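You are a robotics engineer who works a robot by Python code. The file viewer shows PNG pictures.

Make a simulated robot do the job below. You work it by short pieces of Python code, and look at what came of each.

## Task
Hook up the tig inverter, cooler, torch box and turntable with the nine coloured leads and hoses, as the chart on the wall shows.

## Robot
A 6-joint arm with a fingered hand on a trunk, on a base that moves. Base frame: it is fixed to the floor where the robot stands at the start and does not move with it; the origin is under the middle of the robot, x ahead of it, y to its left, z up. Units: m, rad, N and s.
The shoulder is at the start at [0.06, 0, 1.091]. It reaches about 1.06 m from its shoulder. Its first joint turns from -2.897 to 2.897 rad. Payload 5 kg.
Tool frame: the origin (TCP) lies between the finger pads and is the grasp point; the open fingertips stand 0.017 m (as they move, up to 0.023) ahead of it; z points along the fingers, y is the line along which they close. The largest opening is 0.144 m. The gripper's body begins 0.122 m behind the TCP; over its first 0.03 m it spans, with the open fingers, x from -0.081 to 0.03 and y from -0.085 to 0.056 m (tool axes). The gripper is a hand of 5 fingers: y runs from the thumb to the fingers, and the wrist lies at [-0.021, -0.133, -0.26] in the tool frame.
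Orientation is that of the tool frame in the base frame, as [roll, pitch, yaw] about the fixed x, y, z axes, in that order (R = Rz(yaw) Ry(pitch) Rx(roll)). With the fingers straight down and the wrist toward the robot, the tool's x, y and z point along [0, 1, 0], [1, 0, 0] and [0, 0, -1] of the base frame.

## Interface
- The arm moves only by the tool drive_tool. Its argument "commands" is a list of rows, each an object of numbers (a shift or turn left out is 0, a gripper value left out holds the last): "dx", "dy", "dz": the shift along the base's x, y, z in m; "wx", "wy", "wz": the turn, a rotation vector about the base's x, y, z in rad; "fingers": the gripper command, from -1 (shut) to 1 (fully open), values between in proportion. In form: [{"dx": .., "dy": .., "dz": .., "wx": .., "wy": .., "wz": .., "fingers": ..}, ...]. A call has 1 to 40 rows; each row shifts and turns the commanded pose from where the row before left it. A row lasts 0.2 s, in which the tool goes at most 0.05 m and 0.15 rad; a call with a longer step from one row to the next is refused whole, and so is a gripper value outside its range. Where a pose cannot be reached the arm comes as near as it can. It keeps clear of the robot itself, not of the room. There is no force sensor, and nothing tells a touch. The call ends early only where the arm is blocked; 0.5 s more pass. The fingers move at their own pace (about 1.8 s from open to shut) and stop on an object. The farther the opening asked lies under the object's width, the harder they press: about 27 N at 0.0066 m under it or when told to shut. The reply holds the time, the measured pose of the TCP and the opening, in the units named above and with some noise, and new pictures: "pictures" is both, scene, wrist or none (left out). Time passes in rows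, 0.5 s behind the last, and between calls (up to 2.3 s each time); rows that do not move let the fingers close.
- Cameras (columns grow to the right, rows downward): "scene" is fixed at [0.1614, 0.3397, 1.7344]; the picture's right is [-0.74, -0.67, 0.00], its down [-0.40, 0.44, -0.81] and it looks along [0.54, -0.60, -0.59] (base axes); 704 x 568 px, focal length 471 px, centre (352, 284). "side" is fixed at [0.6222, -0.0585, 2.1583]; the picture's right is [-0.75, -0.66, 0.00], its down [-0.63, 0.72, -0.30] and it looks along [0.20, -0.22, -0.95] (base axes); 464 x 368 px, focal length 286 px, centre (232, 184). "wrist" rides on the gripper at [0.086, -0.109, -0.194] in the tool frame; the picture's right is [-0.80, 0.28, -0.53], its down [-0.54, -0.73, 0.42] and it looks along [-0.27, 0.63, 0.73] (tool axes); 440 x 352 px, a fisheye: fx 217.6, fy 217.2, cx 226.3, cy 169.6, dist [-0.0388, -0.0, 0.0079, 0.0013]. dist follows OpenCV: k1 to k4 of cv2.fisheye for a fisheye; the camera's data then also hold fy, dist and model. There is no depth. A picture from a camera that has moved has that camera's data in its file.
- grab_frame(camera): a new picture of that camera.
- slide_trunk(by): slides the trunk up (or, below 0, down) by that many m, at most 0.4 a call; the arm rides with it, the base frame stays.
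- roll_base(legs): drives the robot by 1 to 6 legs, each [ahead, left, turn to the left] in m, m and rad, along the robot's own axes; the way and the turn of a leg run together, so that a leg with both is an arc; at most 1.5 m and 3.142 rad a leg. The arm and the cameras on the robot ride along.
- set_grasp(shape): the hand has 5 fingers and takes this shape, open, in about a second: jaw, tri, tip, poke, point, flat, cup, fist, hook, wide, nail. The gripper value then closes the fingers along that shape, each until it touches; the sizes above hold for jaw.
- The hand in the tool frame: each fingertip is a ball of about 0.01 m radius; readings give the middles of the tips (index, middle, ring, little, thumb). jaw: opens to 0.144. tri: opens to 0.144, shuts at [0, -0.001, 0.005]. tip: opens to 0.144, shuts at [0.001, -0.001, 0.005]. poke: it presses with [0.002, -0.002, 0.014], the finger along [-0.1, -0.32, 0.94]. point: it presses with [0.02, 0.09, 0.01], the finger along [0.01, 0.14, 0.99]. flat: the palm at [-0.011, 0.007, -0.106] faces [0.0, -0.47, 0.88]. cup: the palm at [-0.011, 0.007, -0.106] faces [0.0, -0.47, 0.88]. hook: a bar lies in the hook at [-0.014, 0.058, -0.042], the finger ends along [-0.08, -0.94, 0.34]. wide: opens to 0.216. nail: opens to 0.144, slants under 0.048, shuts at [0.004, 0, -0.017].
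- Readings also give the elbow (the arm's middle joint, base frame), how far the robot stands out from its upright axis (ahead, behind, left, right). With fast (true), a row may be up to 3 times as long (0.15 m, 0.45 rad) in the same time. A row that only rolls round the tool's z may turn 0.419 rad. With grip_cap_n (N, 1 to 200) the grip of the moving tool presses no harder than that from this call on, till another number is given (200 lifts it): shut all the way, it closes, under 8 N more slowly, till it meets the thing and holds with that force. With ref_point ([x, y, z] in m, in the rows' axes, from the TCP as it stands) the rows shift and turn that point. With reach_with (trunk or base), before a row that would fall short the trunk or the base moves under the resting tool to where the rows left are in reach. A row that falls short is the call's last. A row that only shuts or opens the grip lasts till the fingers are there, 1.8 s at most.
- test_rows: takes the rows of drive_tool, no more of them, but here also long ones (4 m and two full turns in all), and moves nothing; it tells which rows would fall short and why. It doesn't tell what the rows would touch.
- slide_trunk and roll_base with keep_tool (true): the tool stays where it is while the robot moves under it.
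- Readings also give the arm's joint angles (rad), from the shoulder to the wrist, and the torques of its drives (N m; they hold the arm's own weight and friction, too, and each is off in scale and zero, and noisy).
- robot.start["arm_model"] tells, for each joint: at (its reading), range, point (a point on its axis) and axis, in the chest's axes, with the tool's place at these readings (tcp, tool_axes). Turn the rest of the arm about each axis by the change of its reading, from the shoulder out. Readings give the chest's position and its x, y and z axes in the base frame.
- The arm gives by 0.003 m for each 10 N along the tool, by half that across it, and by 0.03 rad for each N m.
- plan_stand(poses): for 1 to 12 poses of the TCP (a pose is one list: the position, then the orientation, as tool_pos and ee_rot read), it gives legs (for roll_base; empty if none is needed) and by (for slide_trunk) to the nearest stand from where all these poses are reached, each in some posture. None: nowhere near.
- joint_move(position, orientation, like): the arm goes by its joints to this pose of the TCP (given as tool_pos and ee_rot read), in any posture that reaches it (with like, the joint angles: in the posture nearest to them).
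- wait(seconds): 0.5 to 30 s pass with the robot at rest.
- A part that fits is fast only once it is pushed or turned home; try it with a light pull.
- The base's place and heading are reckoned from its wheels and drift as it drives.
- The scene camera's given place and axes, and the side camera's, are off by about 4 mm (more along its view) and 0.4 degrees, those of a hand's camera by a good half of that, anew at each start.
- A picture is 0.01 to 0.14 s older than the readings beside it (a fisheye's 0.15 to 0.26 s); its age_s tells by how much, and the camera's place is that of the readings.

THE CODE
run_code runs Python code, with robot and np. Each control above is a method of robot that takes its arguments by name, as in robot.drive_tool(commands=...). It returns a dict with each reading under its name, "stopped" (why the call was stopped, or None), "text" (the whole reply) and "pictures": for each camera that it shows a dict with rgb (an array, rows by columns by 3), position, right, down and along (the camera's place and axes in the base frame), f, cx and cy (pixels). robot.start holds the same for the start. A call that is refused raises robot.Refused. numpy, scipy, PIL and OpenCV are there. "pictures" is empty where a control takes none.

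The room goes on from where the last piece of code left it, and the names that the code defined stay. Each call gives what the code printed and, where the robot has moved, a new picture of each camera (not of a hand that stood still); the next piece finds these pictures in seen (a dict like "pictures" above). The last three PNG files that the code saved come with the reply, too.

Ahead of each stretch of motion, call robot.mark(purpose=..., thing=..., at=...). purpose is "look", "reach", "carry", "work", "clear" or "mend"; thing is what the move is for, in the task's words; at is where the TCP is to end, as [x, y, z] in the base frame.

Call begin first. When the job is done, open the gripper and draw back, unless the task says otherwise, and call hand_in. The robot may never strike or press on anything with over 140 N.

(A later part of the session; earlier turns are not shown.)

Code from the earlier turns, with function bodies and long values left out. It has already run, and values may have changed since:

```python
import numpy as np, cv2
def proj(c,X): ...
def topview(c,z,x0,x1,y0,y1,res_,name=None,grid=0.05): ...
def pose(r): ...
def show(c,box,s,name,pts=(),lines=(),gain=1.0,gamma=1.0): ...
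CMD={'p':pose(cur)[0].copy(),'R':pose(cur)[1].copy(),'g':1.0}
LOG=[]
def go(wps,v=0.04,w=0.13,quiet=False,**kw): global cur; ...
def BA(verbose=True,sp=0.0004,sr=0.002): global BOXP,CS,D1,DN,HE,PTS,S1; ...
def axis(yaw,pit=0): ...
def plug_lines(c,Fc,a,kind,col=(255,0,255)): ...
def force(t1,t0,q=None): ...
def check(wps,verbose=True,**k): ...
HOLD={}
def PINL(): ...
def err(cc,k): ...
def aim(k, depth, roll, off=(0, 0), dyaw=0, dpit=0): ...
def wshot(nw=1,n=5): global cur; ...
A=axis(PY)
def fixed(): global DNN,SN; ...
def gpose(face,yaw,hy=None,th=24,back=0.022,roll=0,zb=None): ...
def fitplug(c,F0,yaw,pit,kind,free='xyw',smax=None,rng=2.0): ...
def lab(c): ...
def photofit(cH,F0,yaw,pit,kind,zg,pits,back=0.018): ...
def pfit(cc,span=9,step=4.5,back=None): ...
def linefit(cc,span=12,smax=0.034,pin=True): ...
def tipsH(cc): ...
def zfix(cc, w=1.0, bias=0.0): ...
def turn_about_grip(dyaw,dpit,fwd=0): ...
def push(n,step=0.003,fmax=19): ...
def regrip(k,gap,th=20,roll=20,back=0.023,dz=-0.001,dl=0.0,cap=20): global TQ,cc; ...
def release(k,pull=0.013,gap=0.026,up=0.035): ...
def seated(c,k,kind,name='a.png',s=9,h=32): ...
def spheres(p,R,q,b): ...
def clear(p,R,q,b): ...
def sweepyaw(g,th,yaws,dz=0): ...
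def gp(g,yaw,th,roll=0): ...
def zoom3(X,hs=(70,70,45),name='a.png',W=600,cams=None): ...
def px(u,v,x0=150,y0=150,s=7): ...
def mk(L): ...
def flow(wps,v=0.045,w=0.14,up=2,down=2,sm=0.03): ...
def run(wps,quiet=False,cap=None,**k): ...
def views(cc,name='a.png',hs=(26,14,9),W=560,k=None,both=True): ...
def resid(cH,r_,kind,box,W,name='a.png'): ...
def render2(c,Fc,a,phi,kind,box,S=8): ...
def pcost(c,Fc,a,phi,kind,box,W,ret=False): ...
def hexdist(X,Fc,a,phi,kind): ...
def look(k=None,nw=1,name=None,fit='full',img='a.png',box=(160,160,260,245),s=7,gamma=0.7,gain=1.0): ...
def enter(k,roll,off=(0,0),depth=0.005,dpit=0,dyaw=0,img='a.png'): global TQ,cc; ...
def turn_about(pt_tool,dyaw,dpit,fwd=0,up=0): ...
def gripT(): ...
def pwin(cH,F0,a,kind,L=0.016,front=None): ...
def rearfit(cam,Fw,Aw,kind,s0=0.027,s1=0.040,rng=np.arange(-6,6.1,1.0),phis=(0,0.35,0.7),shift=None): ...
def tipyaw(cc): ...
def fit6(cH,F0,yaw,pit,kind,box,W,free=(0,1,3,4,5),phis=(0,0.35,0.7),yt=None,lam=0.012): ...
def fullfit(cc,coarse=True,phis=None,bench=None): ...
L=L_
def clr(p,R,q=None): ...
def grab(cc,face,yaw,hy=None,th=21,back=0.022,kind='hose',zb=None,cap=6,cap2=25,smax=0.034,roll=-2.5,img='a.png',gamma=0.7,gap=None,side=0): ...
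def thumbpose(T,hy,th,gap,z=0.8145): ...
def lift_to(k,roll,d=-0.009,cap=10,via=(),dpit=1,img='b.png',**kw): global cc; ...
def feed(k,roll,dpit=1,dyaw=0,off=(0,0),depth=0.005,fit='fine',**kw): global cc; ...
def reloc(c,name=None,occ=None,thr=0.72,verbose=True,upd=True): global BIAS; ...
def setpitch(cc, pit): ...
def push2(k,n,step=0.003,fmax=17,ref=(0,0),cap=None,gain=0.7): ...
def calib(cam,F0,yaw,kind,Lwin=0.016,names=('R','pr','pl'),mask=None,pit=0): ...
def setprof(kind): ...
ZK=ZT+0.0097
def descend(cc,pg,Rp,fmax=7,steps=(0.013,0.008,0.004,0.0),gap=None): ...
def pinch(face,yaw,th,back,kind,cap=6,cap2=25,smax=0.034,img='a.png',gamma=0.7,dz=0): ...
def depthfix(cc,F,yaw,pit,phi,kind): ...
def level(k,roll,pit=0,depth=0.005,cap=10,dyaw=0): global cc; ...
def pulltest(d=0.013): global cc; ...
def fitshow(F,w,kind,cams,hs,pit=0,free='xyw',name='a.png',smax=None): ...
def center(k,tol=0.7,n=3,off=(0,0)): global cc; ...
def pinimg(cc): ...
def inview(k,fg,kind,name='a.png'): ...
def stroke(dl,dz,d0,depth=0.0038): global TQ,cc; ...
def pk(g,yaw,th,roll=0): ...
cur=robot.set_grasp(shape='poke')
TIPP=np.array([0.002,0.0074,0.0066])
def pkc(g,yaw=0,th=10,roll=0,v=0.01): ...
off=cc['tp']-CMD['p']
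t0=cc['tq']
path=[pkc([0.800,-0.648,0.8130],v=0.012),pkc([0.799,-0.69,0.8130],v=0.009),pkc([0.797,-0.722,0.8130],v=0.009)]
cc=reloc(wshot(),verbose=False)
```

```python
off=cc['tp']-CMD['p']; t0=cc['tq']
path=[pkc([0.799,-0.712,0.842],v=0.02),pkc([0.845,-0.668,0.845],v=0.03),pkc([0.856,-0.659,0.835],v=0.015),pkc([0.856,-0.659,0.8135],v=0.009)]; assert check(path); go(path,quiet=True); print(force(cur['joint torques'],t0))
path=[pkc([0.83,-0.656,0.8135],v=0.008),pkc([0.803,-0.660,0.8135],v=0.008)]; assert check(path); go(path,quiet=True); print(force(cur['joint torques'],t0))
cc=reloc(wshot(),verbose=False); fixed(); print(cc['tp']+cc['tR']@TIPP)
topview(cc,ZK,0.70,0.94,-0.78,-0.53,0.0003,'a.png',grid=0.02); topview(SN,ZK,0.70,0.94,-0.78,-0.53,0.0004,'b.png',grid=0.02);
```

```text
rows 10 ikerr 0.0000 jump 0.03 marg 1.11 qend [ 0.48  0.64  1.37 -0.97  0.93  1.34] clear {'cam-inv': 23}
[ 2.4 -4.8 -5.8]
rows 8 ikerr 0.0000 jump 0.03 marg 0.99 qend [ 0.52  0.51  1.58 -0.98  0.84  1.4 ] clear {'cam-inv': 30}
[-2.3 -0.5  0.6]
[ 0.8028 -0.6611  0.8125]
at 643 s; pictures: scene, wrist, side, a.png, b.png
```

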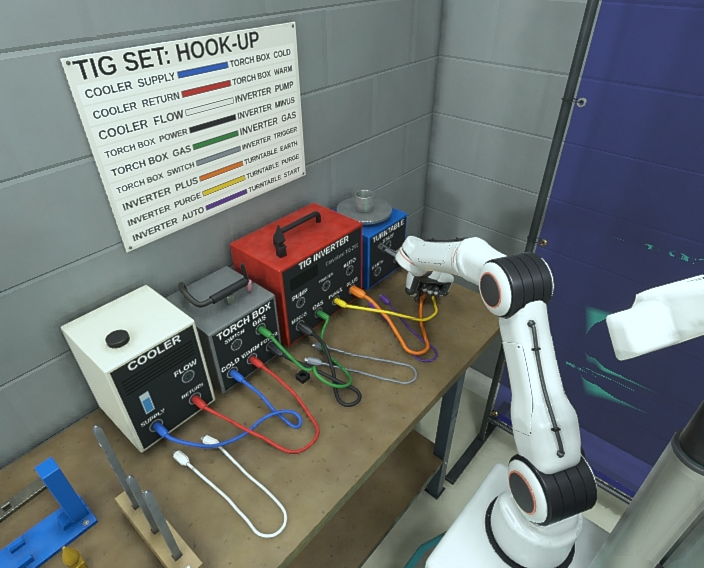

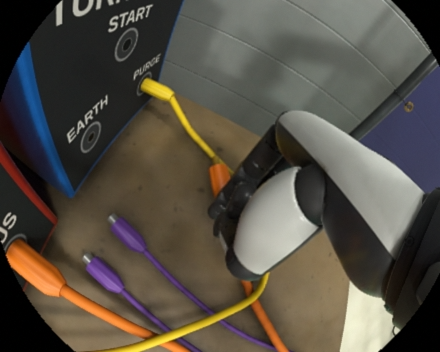

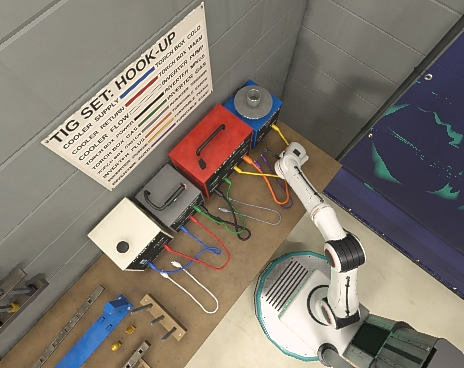

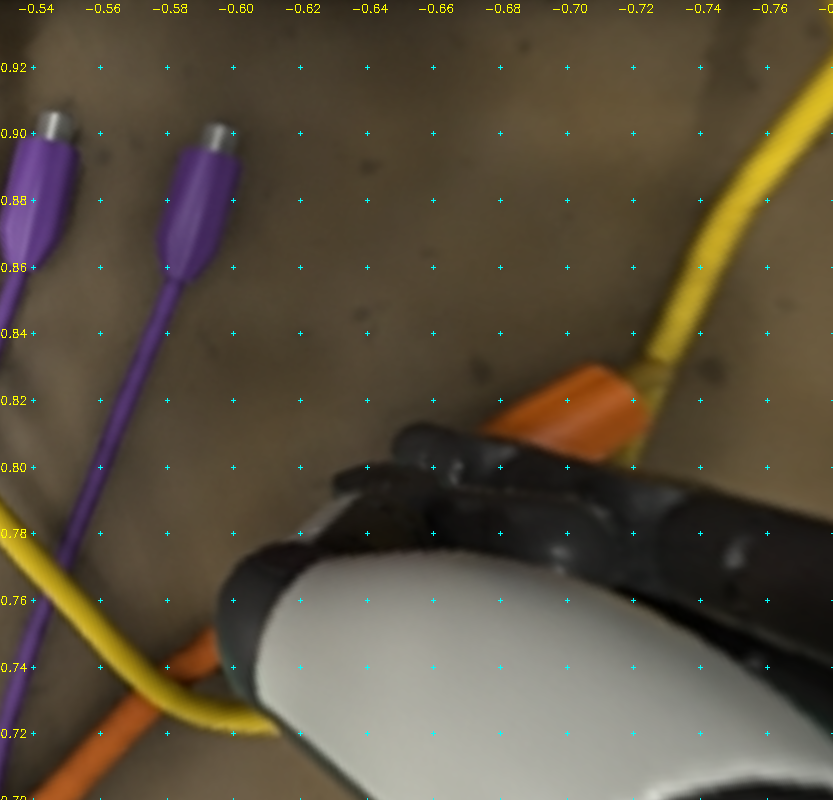

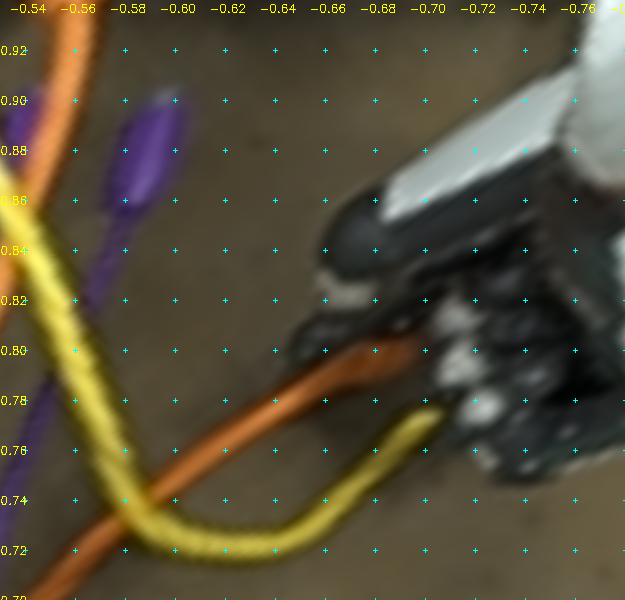

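```python
FO,wO=np.array([0.819,-0.717,ZK]),-57; th=20
pg,Rp=gpose(FO,wO,-48,th,0.036,-2.5,0.812); q0=np.array(cur['joint angles']); print(clr(pg,Rp)[2:],clr(*gpose(FO,wO,-48,th,0.026,-2.5,0.812))[2:])
robot.mark(purpose='reach',thing='second plug of the orange lead',at=pg.tolist())
run([pkc([0.806,-0.657,0.845],v=0.02),(pg+[0,0,0.06],Rp,None,0.03)],up=1)
cur=robot.set_grasp(shape='nail'); CMD['g']=1.0
go([(None,None,0.031)],quiet=True)
cc=reloc(wshot(),verbose=True); fixed()
f1=fitplug(cc,FO+[0,0,0.001],wO,0,'power'); print(f1)
u=proj(cc,FO-axis(wO)*0.03); show(cc,(u[0]-60,u[1]-60,u[0]+60,u[1]+50),7,'b.png',lines=plug_lines(cc,f1[0],axis(f1[1]),'power'),gamma=0.8)
topview(cc,0.809,0.70,0.94,-0.78,-0.53,0.0003,'a.png',grid=0.02);
```

```text
('cam-tt', 25) ('cam-tt', 19)
rows 10 ikerr 0.0000 jump 0.11 marg 1.00 qend [ 0.43  0.75  1.16 -1.26  1.59  1.86] clear {}
t645.0 tcp [ 0.8012 -0.6865  0.8542] err mm [ 0.3  3.1 -0.6] rot [0. 0. 0.] gap 0.0 q [ 0.43  0.74  1.16 -1.26  1.6   1.86]
reloc [ 0.7  1.1  0.3 -0.  -0.   0.6] EARTH:0.93(0.0,-0.1) START:0.94(-0.0,0.0)
(array([ 0.8207, -0.7134,  0.8142]), np.float64(-59.11344300160811), 0.0, np.float64(3.993592407330281))
at 649 s; pictures: scene, wrist, side, b.png, a.png
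```

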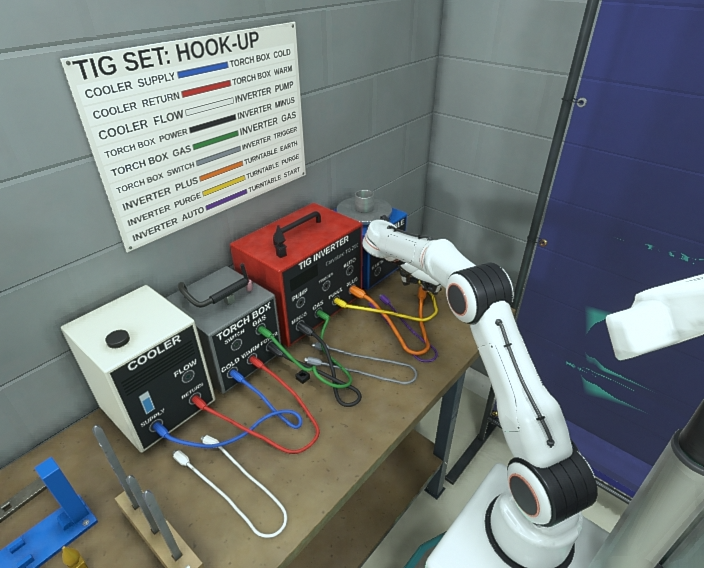

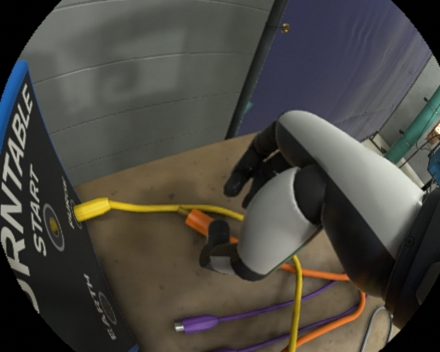

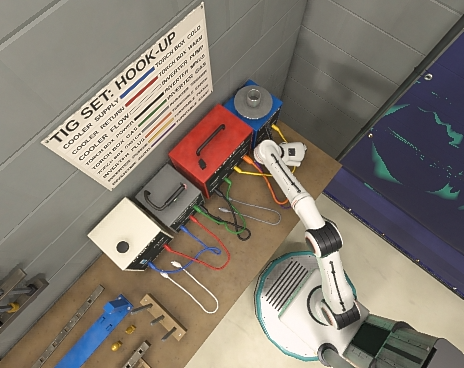

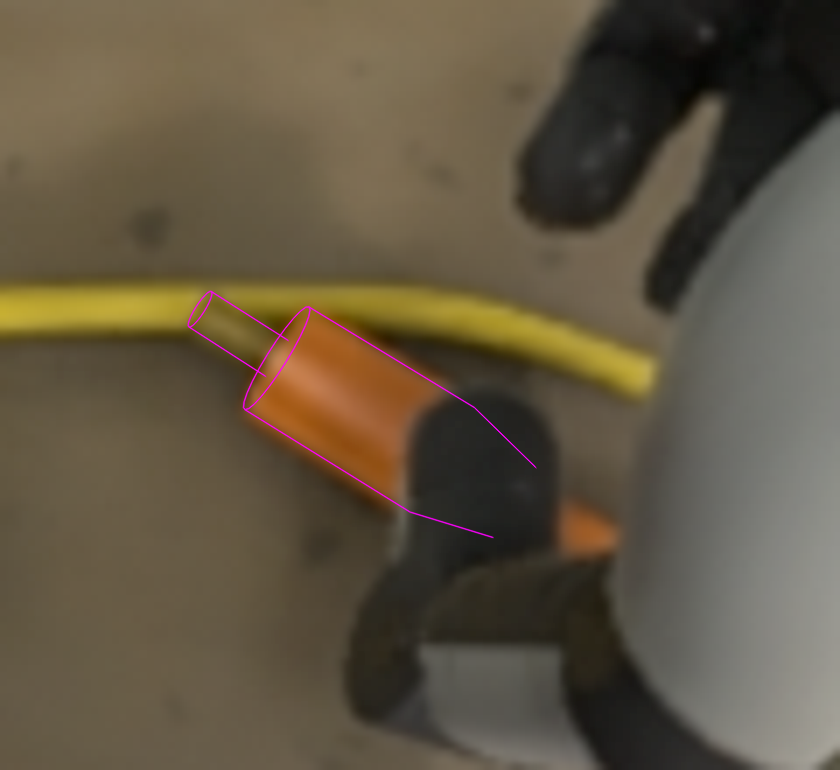

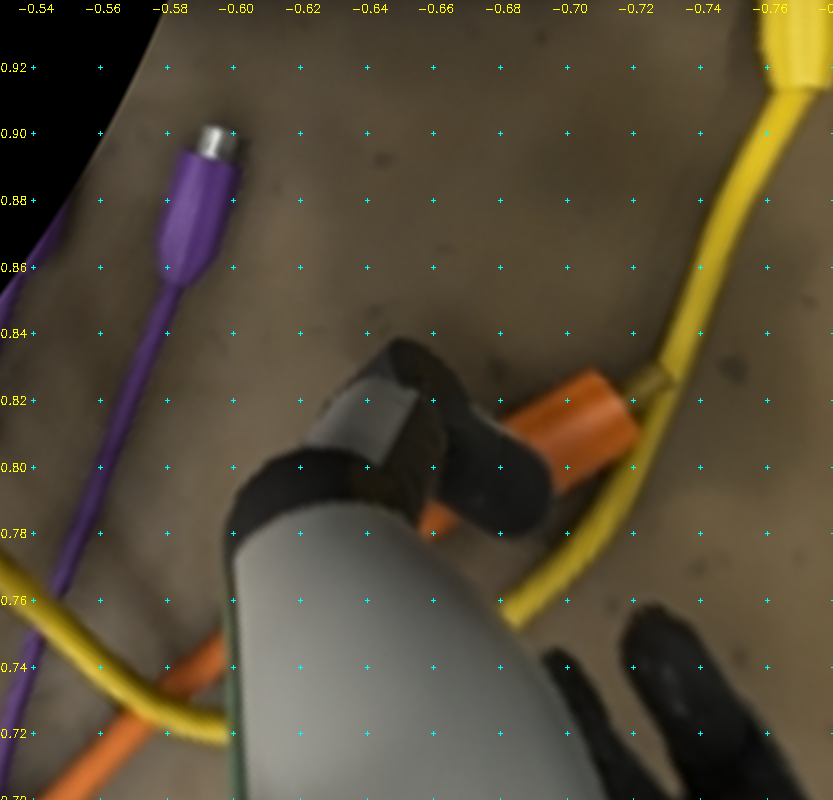

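```python
FO,wO=np.r_[f1[0][:2],ZK],-59
pg,Rp=gpose(FO,wO,-53,th,0.028,-2.5,0.8118); pg=pg+0.001*axis(wO+90); print(clr(pg,Rp)[2:])
descend(cc,pg,Rp,steps=(0.025,0.012,0.005,0.0),gap=0.029)
cc=pinch(FO,wO,th,0.028,'power',smax=0.04,gamma=0.8); print(pinimg(cc))
```

```text
('cam-tt', 11)
[ 3.4 -1.8 -2.8] [0.8372 0.8364]
[ 4.  -2.5 -3.7] [0.8219 0.8211]
[ 2.8 -2.7 -1.5] [0.8166 0.8158]
[ 0.8 -3.3  5.5] [0.8152 0.8144]
gap 0.0259 0.0228 tips z [0.8145 0.8156]
bench: dz bias 5.1 dyaw 0.8
bench: dz bias 5.1 dyaw 0.8
fit 7.78 F [24.9 -7.1 16.6] yaw 1.3 (tips 0.5) pit -0.1 phi 43 contact [9.2 9.2] back 27.4 sink 2.0
(array([188.2359, 187.9437]), array([203.2277, 193.6717]))
at 657 s; pictures: scene, wrist, side, a.png
```

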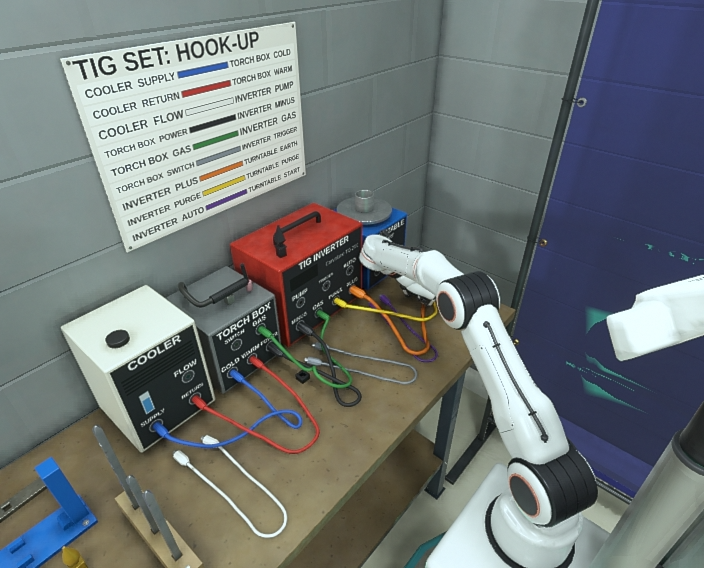

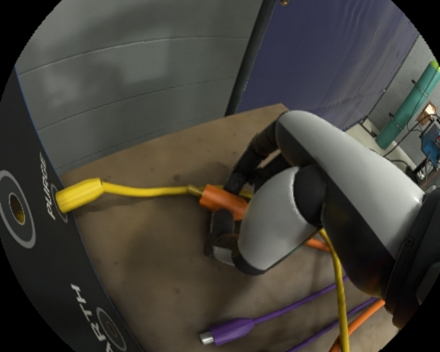

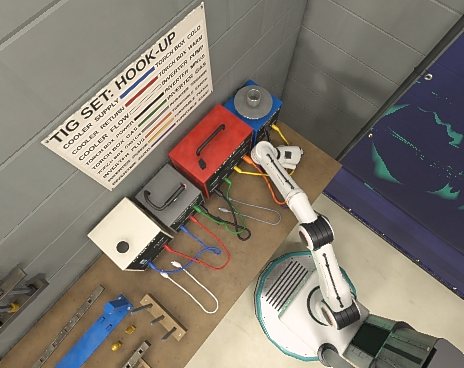

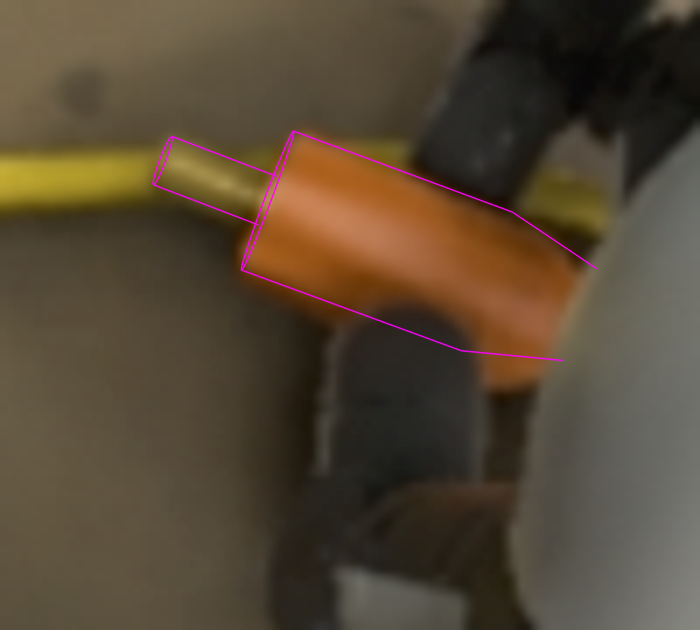

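```python
robot.mark(purpose='carry',thing='second plug of the orange lead',at=(PTS['EARTH']-A*0.025).tolist())
go([(CMD['p']+[0,0,0.014]+0.004*axis(wO+90),None,-1,0.005)],grip_cap_n=14,quiet=True)
cc=look(None,fit=None,img='a.png',box=(150,150,270,250),gamma=0.8); print(cur['fingertips']); fixed()
u=proj(SN,np.array([0.80,-0.69,0.82])); show(SN,(u[0]-30,u[1]-25,u[0]+30,u[1]+25),14,'b.png',gamma=0.8);
```

```text
rings 1 corr [0.5 0.5 0.4] gap 0.0209 [[0.0031, 0.0223, -0.0166], [-0.0121, -0.0032, -0.0827], [-0.0359, -0.0059, -0.0926], [-0.0531, -0.0067, -0.0999], [0.0029, -0.0163, -0.019]]
at 658 s; pictures: scene, wrist, side, a.png, b.png
```

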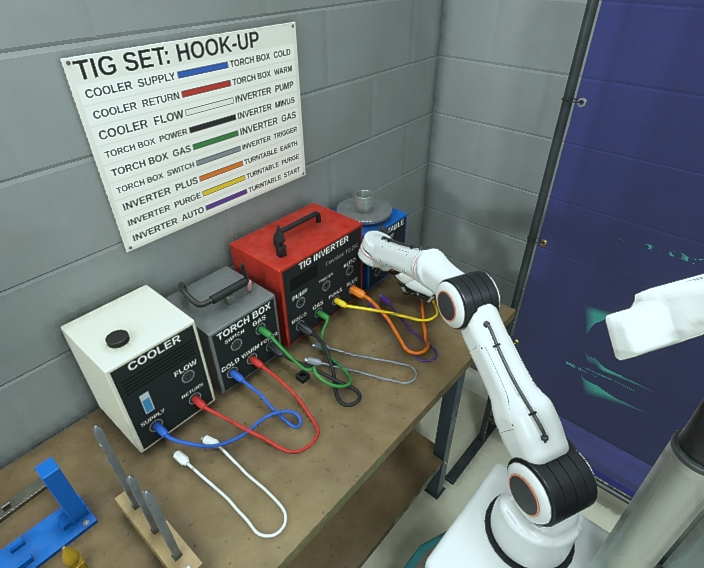

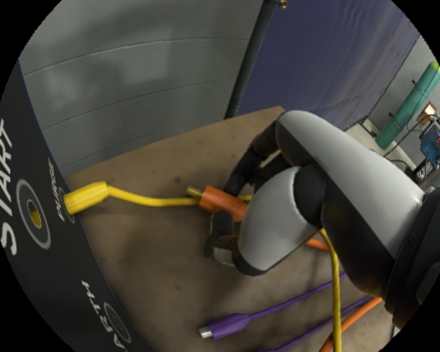

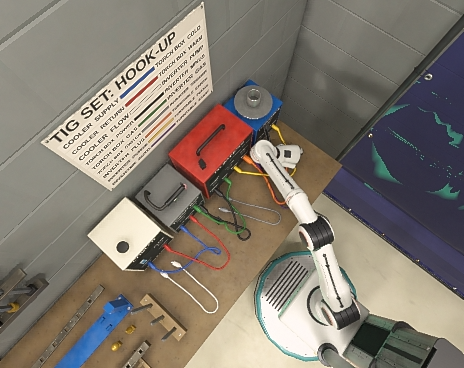

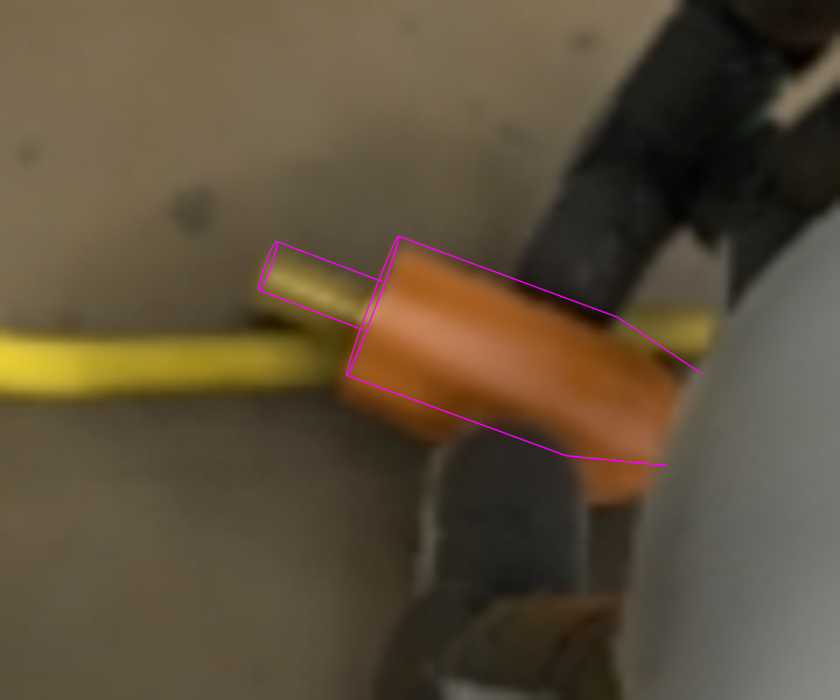

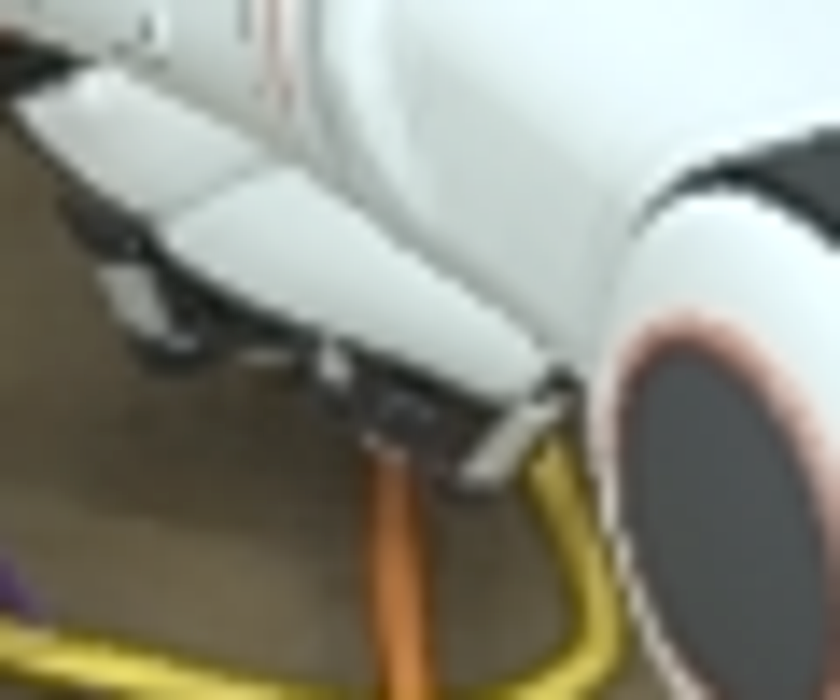

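```python
k='EARTH'; roll=26; HOLD.update(zb=-0.001,dyaw=0); fullfit(cc)
q0=np.array(cur['joint angles']); print([ (r_,)+clr(*aim(k,PINL()+0.005,r_))[2:] for r_ in (15,20,26,32)])
lift_to(k,roll,d=-0.014,cap=25,via=[gp([0.82,-0.668,0.855],-40,21,2)+(None,0.02),gp([0.855,-0.648,0.866],-12,21,14)+(None,0.025)],dpit=2,zo=0.002,thing='second plug of the orange lead',fit=None,gamma=0.9)
fullfit(cc); err(cc,k); print(pinimg(cc)); fixed(); views(cc,k=k,hs=(30,14,10))
```

```text
fit 7.16 F [23.6 -1.9 22.2] yaw 1.6 (tips 1.5) pit 5.2 phi 45 contact [8.5 8.5] back 27.2 sink -2.0
[(15, 'cam-inv', -3), (20, 'cam-inv', 15), (26, 'thumb-tt', 16), (32, 'thumb-tt', 16)]
rings 1 corr [0.4 1.2 0. ] gap 0.0205 EARTH tip depth -13.8 left -2.5 up 1.4 mm | yaw -0.2 pit 2.2 | face gap 30.7
fit 3.59 F [24.7 -1.6 20.6] yaw 0.9 (tips 2.5) pit 4.8 phi 36 contact [8.4 8.4] back 27.7 sink -0.0
EARTH tip depth -12.8 left -1.7 up -0.2 mm | yaw -0.7 pit 1.5 | face gap 29.7
(array([186.9673, 189.3364]), array([202.1639, 196.0231]))
at 661 s; pictures: scene, wrist, side, b.png, a.png
```

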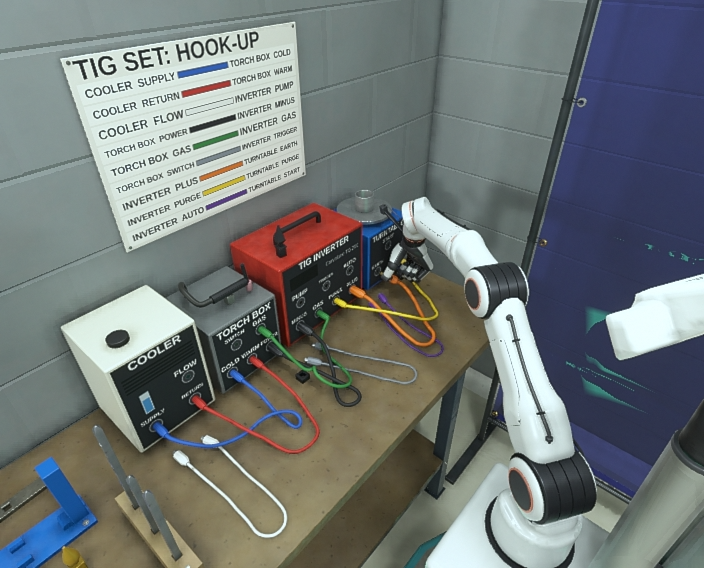

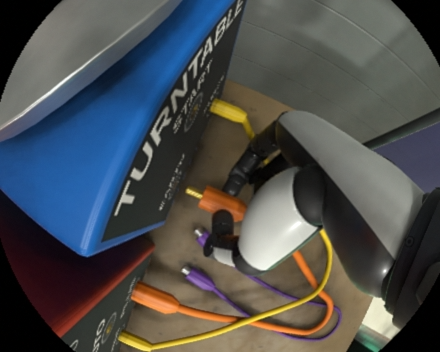

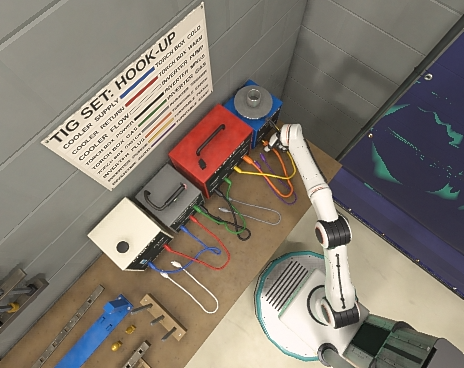

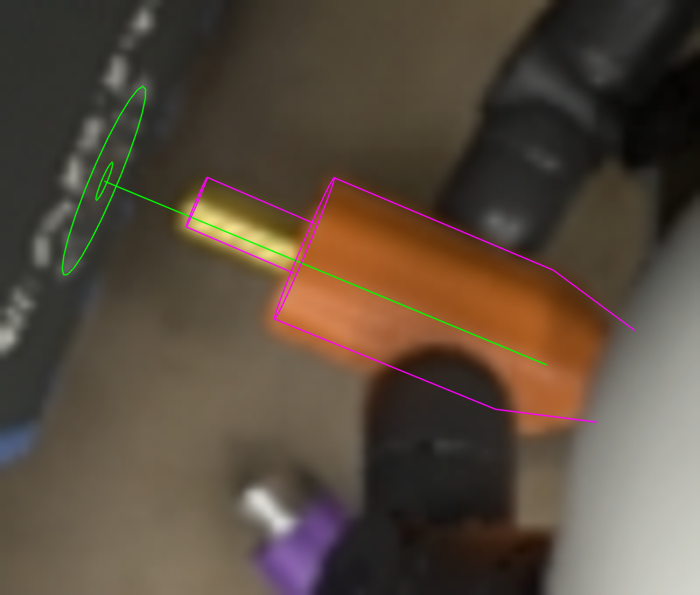

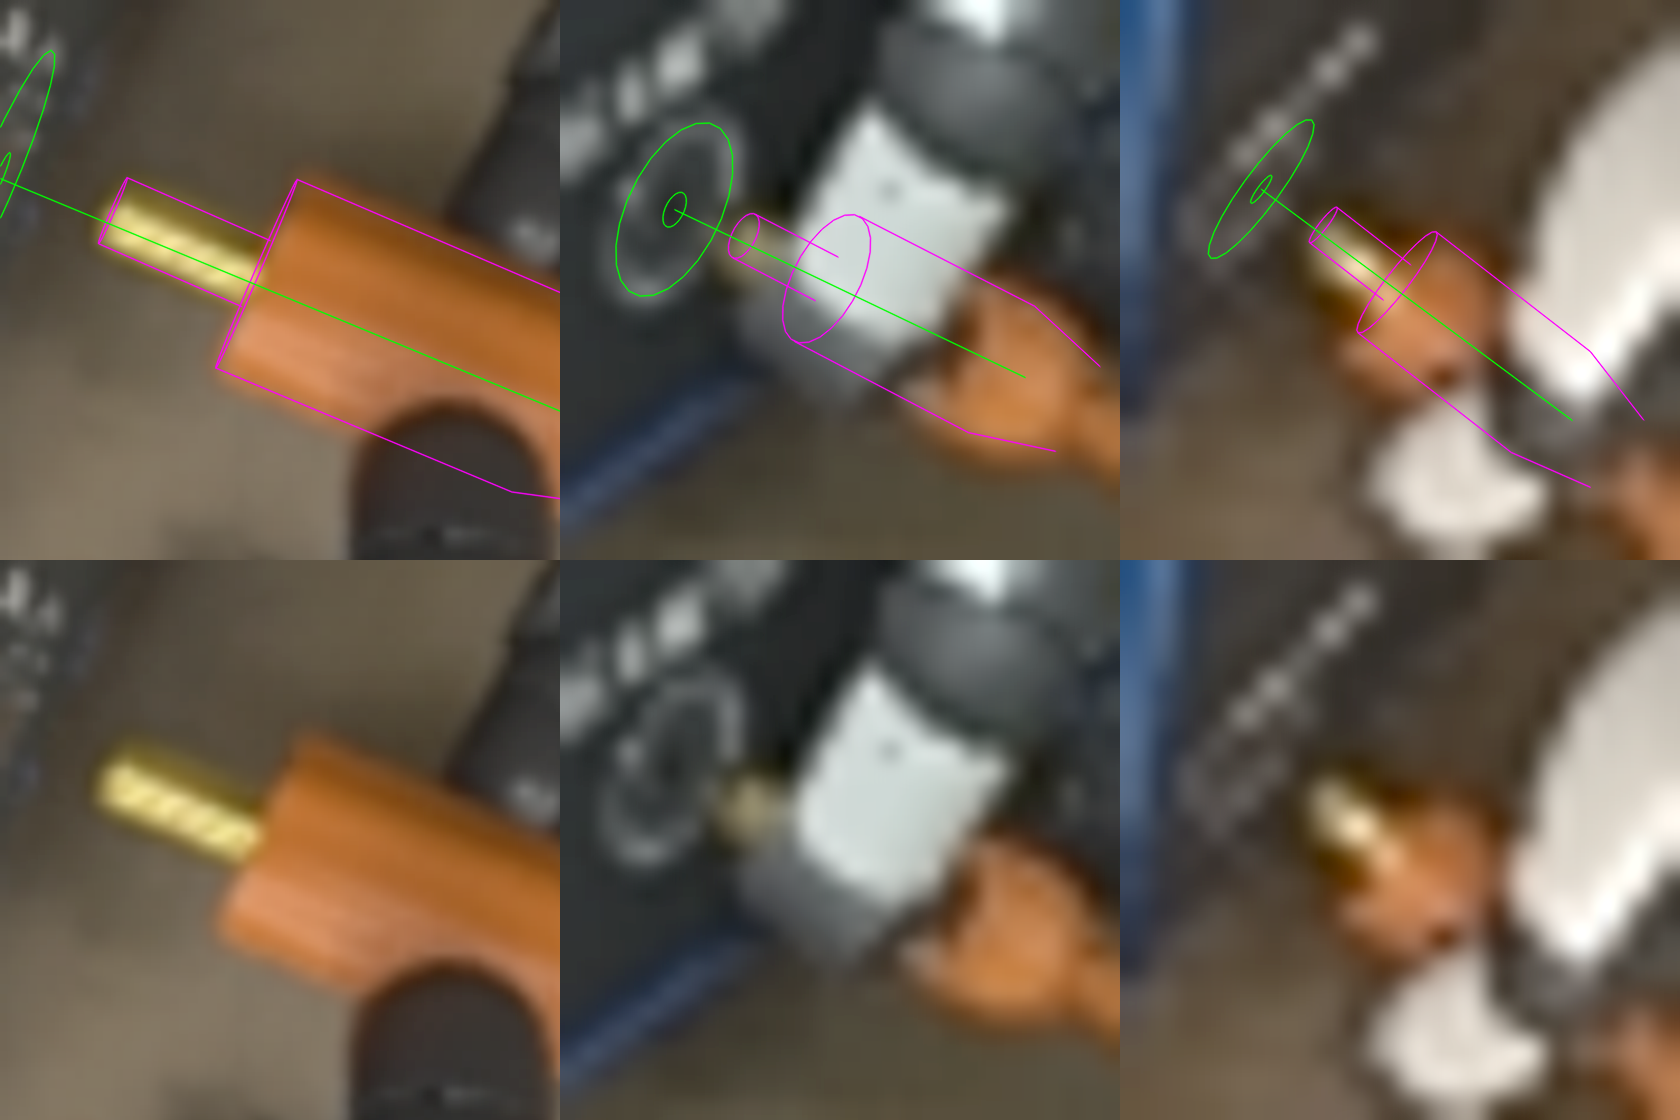

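```python
go([(CMD['p']+L*0.0015+[0,0,0.001]+A*0.003,None,None,0.004),(CMD['p']+L*0.0015+[0,0,0.001]+A*0.008,None,None,0.003)],quiet=True)
cc=look(k,fit=None,img='b.png',gamma=0.9); fixed(); views(cc,k=k,hs=(30,10,10)); print(np.round((pose(cur)[0]-CMD['p'])*1e3,1))
```

```text
rings 1 corr [1.  1.3 0.1] gap 0.0197 EARTH tip depth -4.7 left 1.6 up 0.3 mm | yaw -0.6 pit 1.5 | face gap 21.6
[-0.   3.2 -0.3]
at 663 s; pictures: scene, wrist, side, b.png, a.png
```

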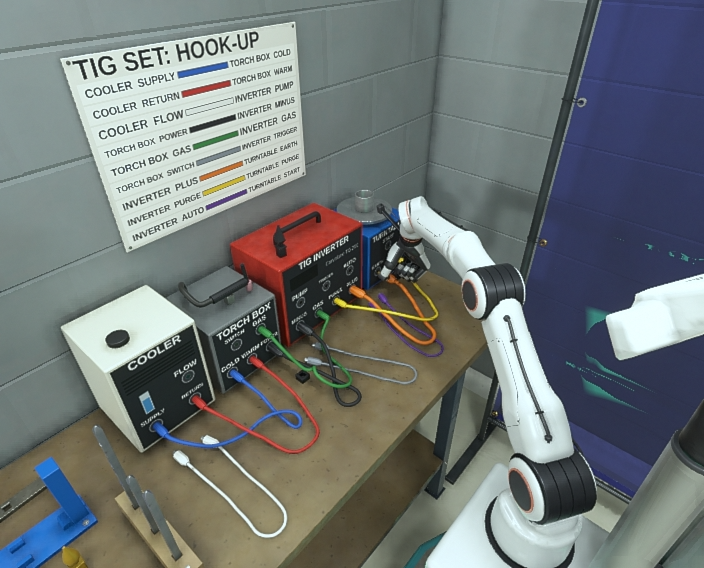

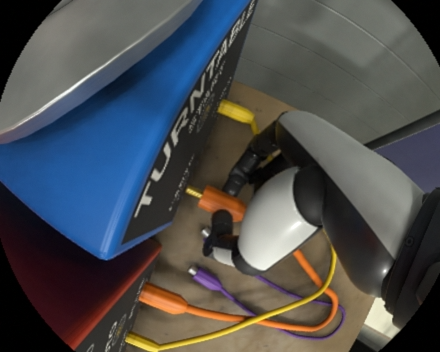

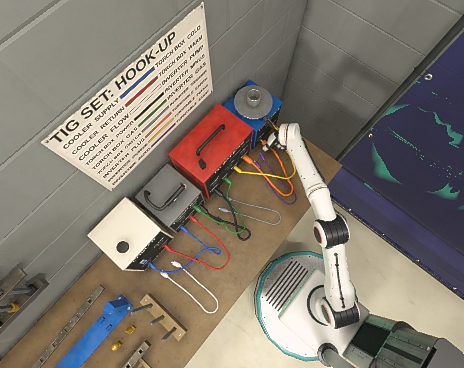

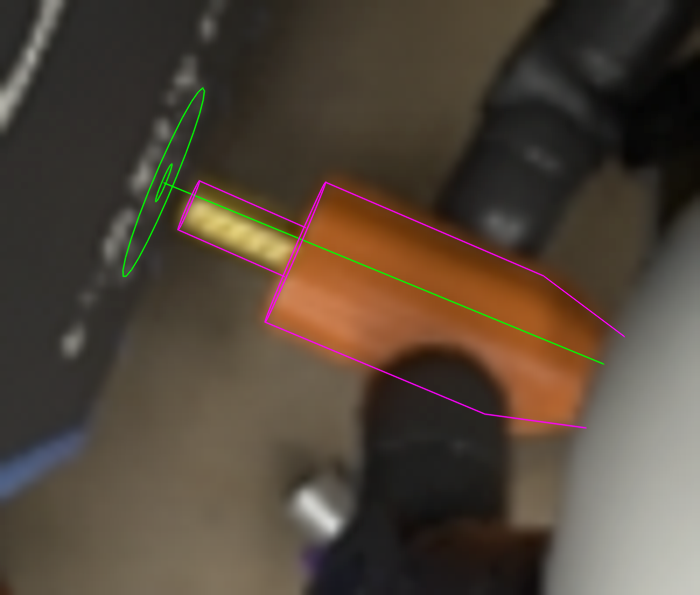

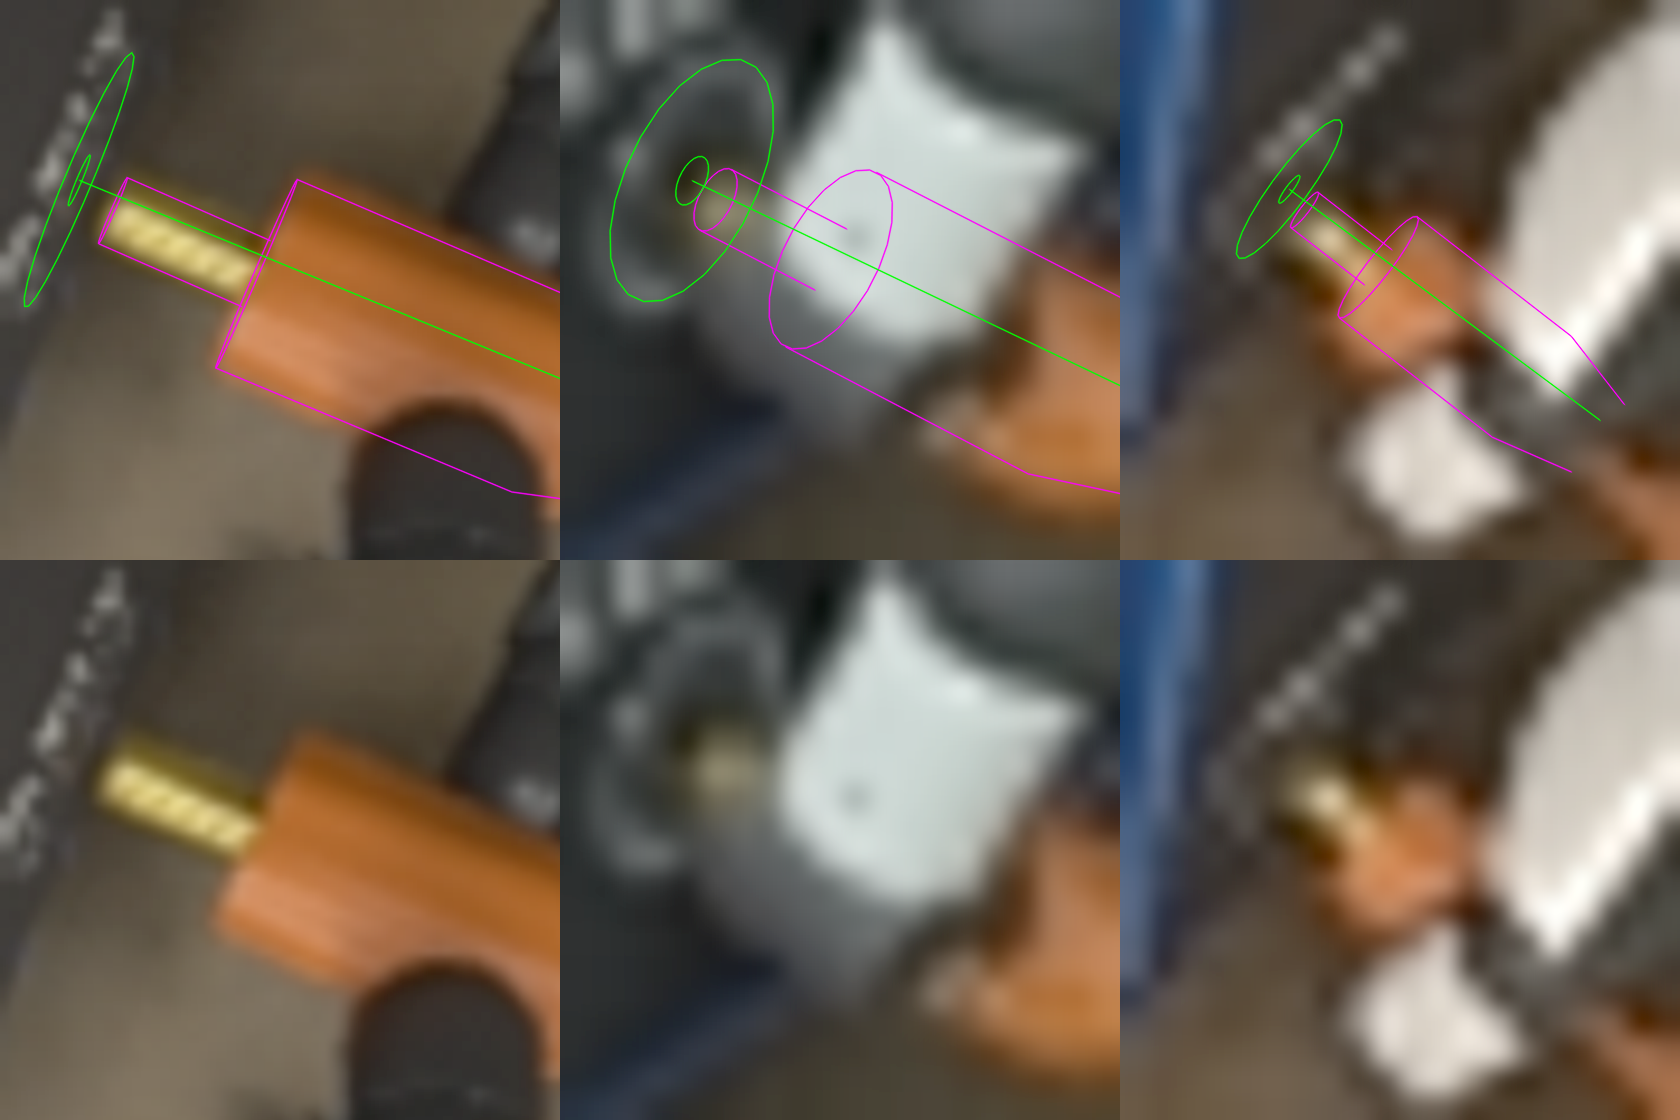

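```python
stroke(-0.0012,0.0002,-0.0047,depth=0.0045)
```

```text
rings 0 corr [0.6 0.8 0.2] gap 0.0202 EARTH tip depth 1.2 left -3.0 up 1.2 mm | yaw -1.0 pit 1.6 | face gap 15.7
[-9.9 -1.2  0.4]
at 665 s; pictures: scene, wrist, side, a.png
```

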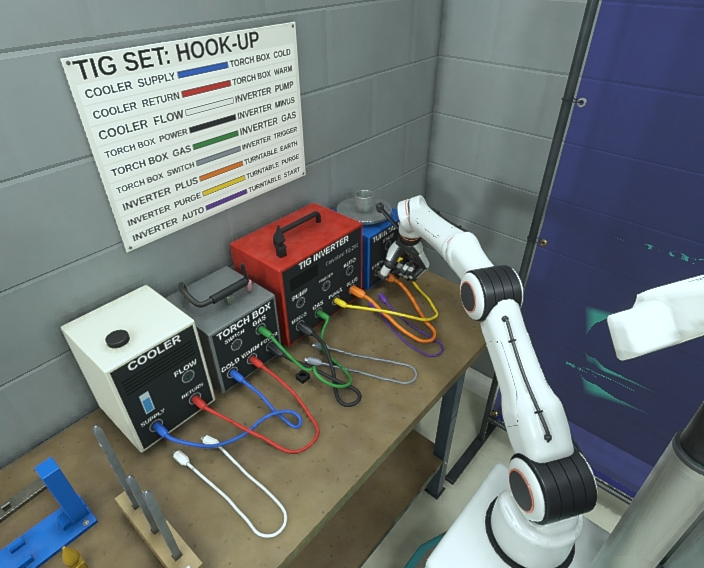

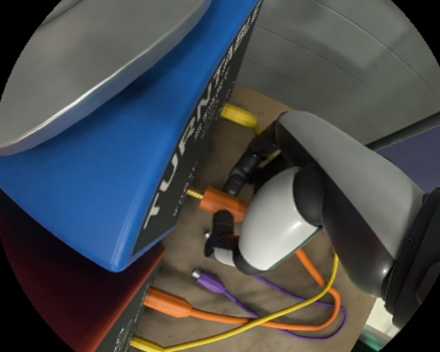

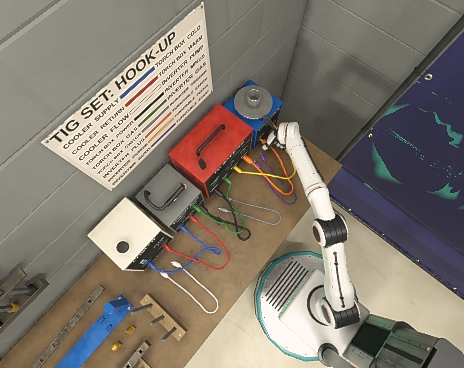

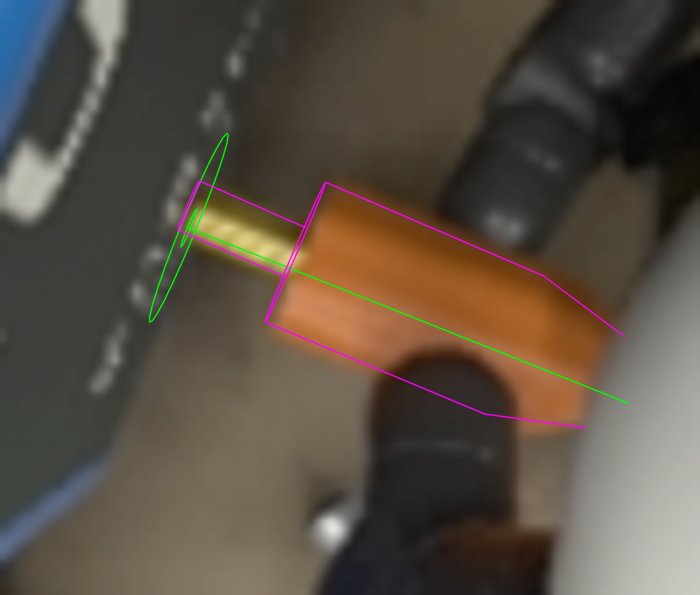

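```python
for t,c,p,g in LOG[-4:]: print('%.1f'%t,np.round(c*1e3,1),np.round((p-c)*1e3,1),g)
robot.mark(purpose='mend',thing='orange plug into turntable EARTH',at=(CMD['p']).tolist())
p0=CMD['p'].copy()
go([(p0-A*0.013+L*0.0003-[0,0,0.0003],None,None,0.005),(p0-A*0.007+L*0.0005-[0,0,0.0003],None,None,0.0025)],quiet=True)
cc=look(k,fit='fine',img='b.png',gamma=0.9); print(np.round((pose(cur)[0]-CMD['p'])*1e3,1))
```

```text
657.6 [ 810.4 -694.5  808.9] [ 0.   4.7 -0.9] 0.0206
660.7 [ 892.3 -632.4  844.9] [ 1.4  1.6 -0.3] 0.0205
662.3 [ 900.2 -630.7  845.9] [-0.   3.2 -0.4] 0.0197
664.3 [ 909.5 -631.8  846.1] [-2.7  0.2 -0.8] 0.0197
rings 1 corr [0.1 1.1 0. ] gap 0.0202 fit 4.12 F [24.7 -2.2 20.5] yaw -0.2 (tips 0.5) pit 5.4 phi 36 contact [8.2 8.2] back 27.1 sink 0.4
EARTH tip depth -2.5 left 0.5 up -0.3 mm | yaw -1.9 pit 1.6 | face gap 19.4
[ 0.8  3.  -0.6]
at 667 s; pictures: scene, wrist, side, b.png
```

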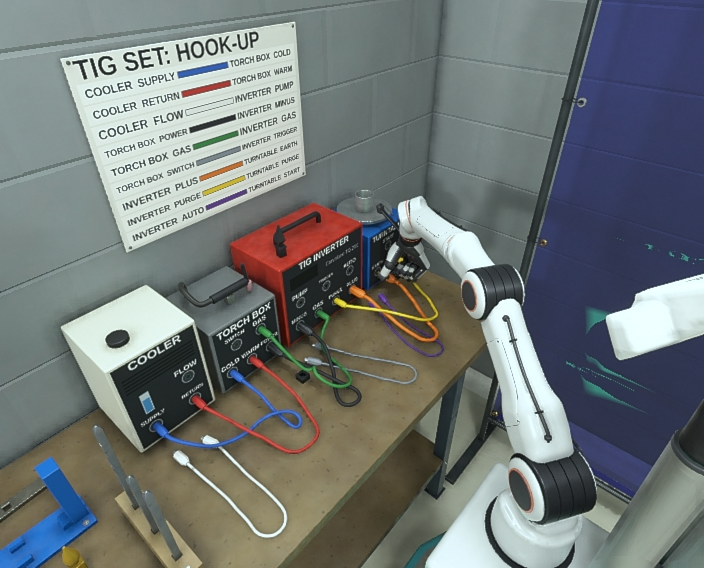

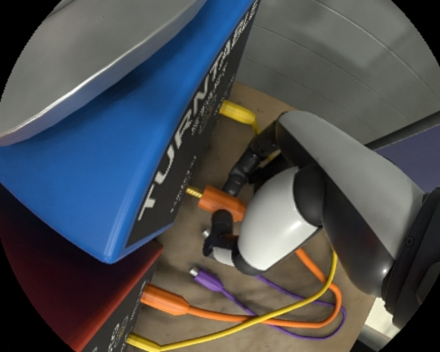

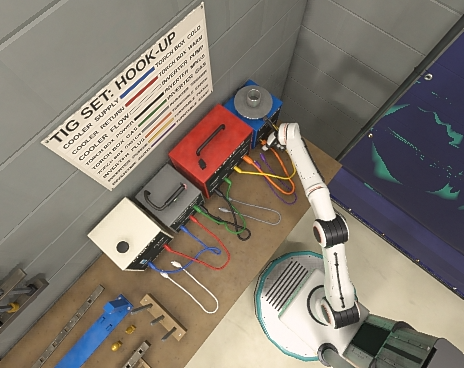

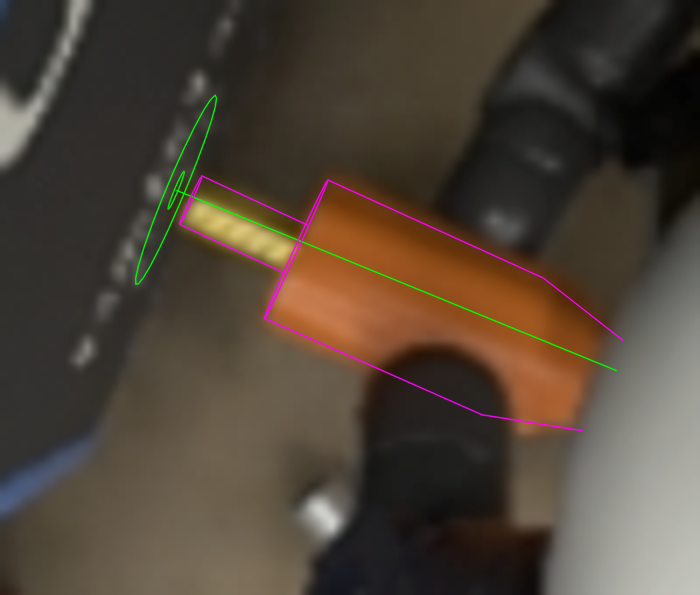

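```python
stroke(0.0,0.0002,-0.0025,depth=0.0045)
```

```text
rings 0 corr [0.6 0.8 0.2] gap 0.0202 EARTH tip depth 1.4 left -3.0 up 0.7 mm | yaw -2.3 pit 1.7 | face gap 15.5
[-12.8  -0.5   0.8]
at 668 s; pictures: scene, wrist, side, a.png
```

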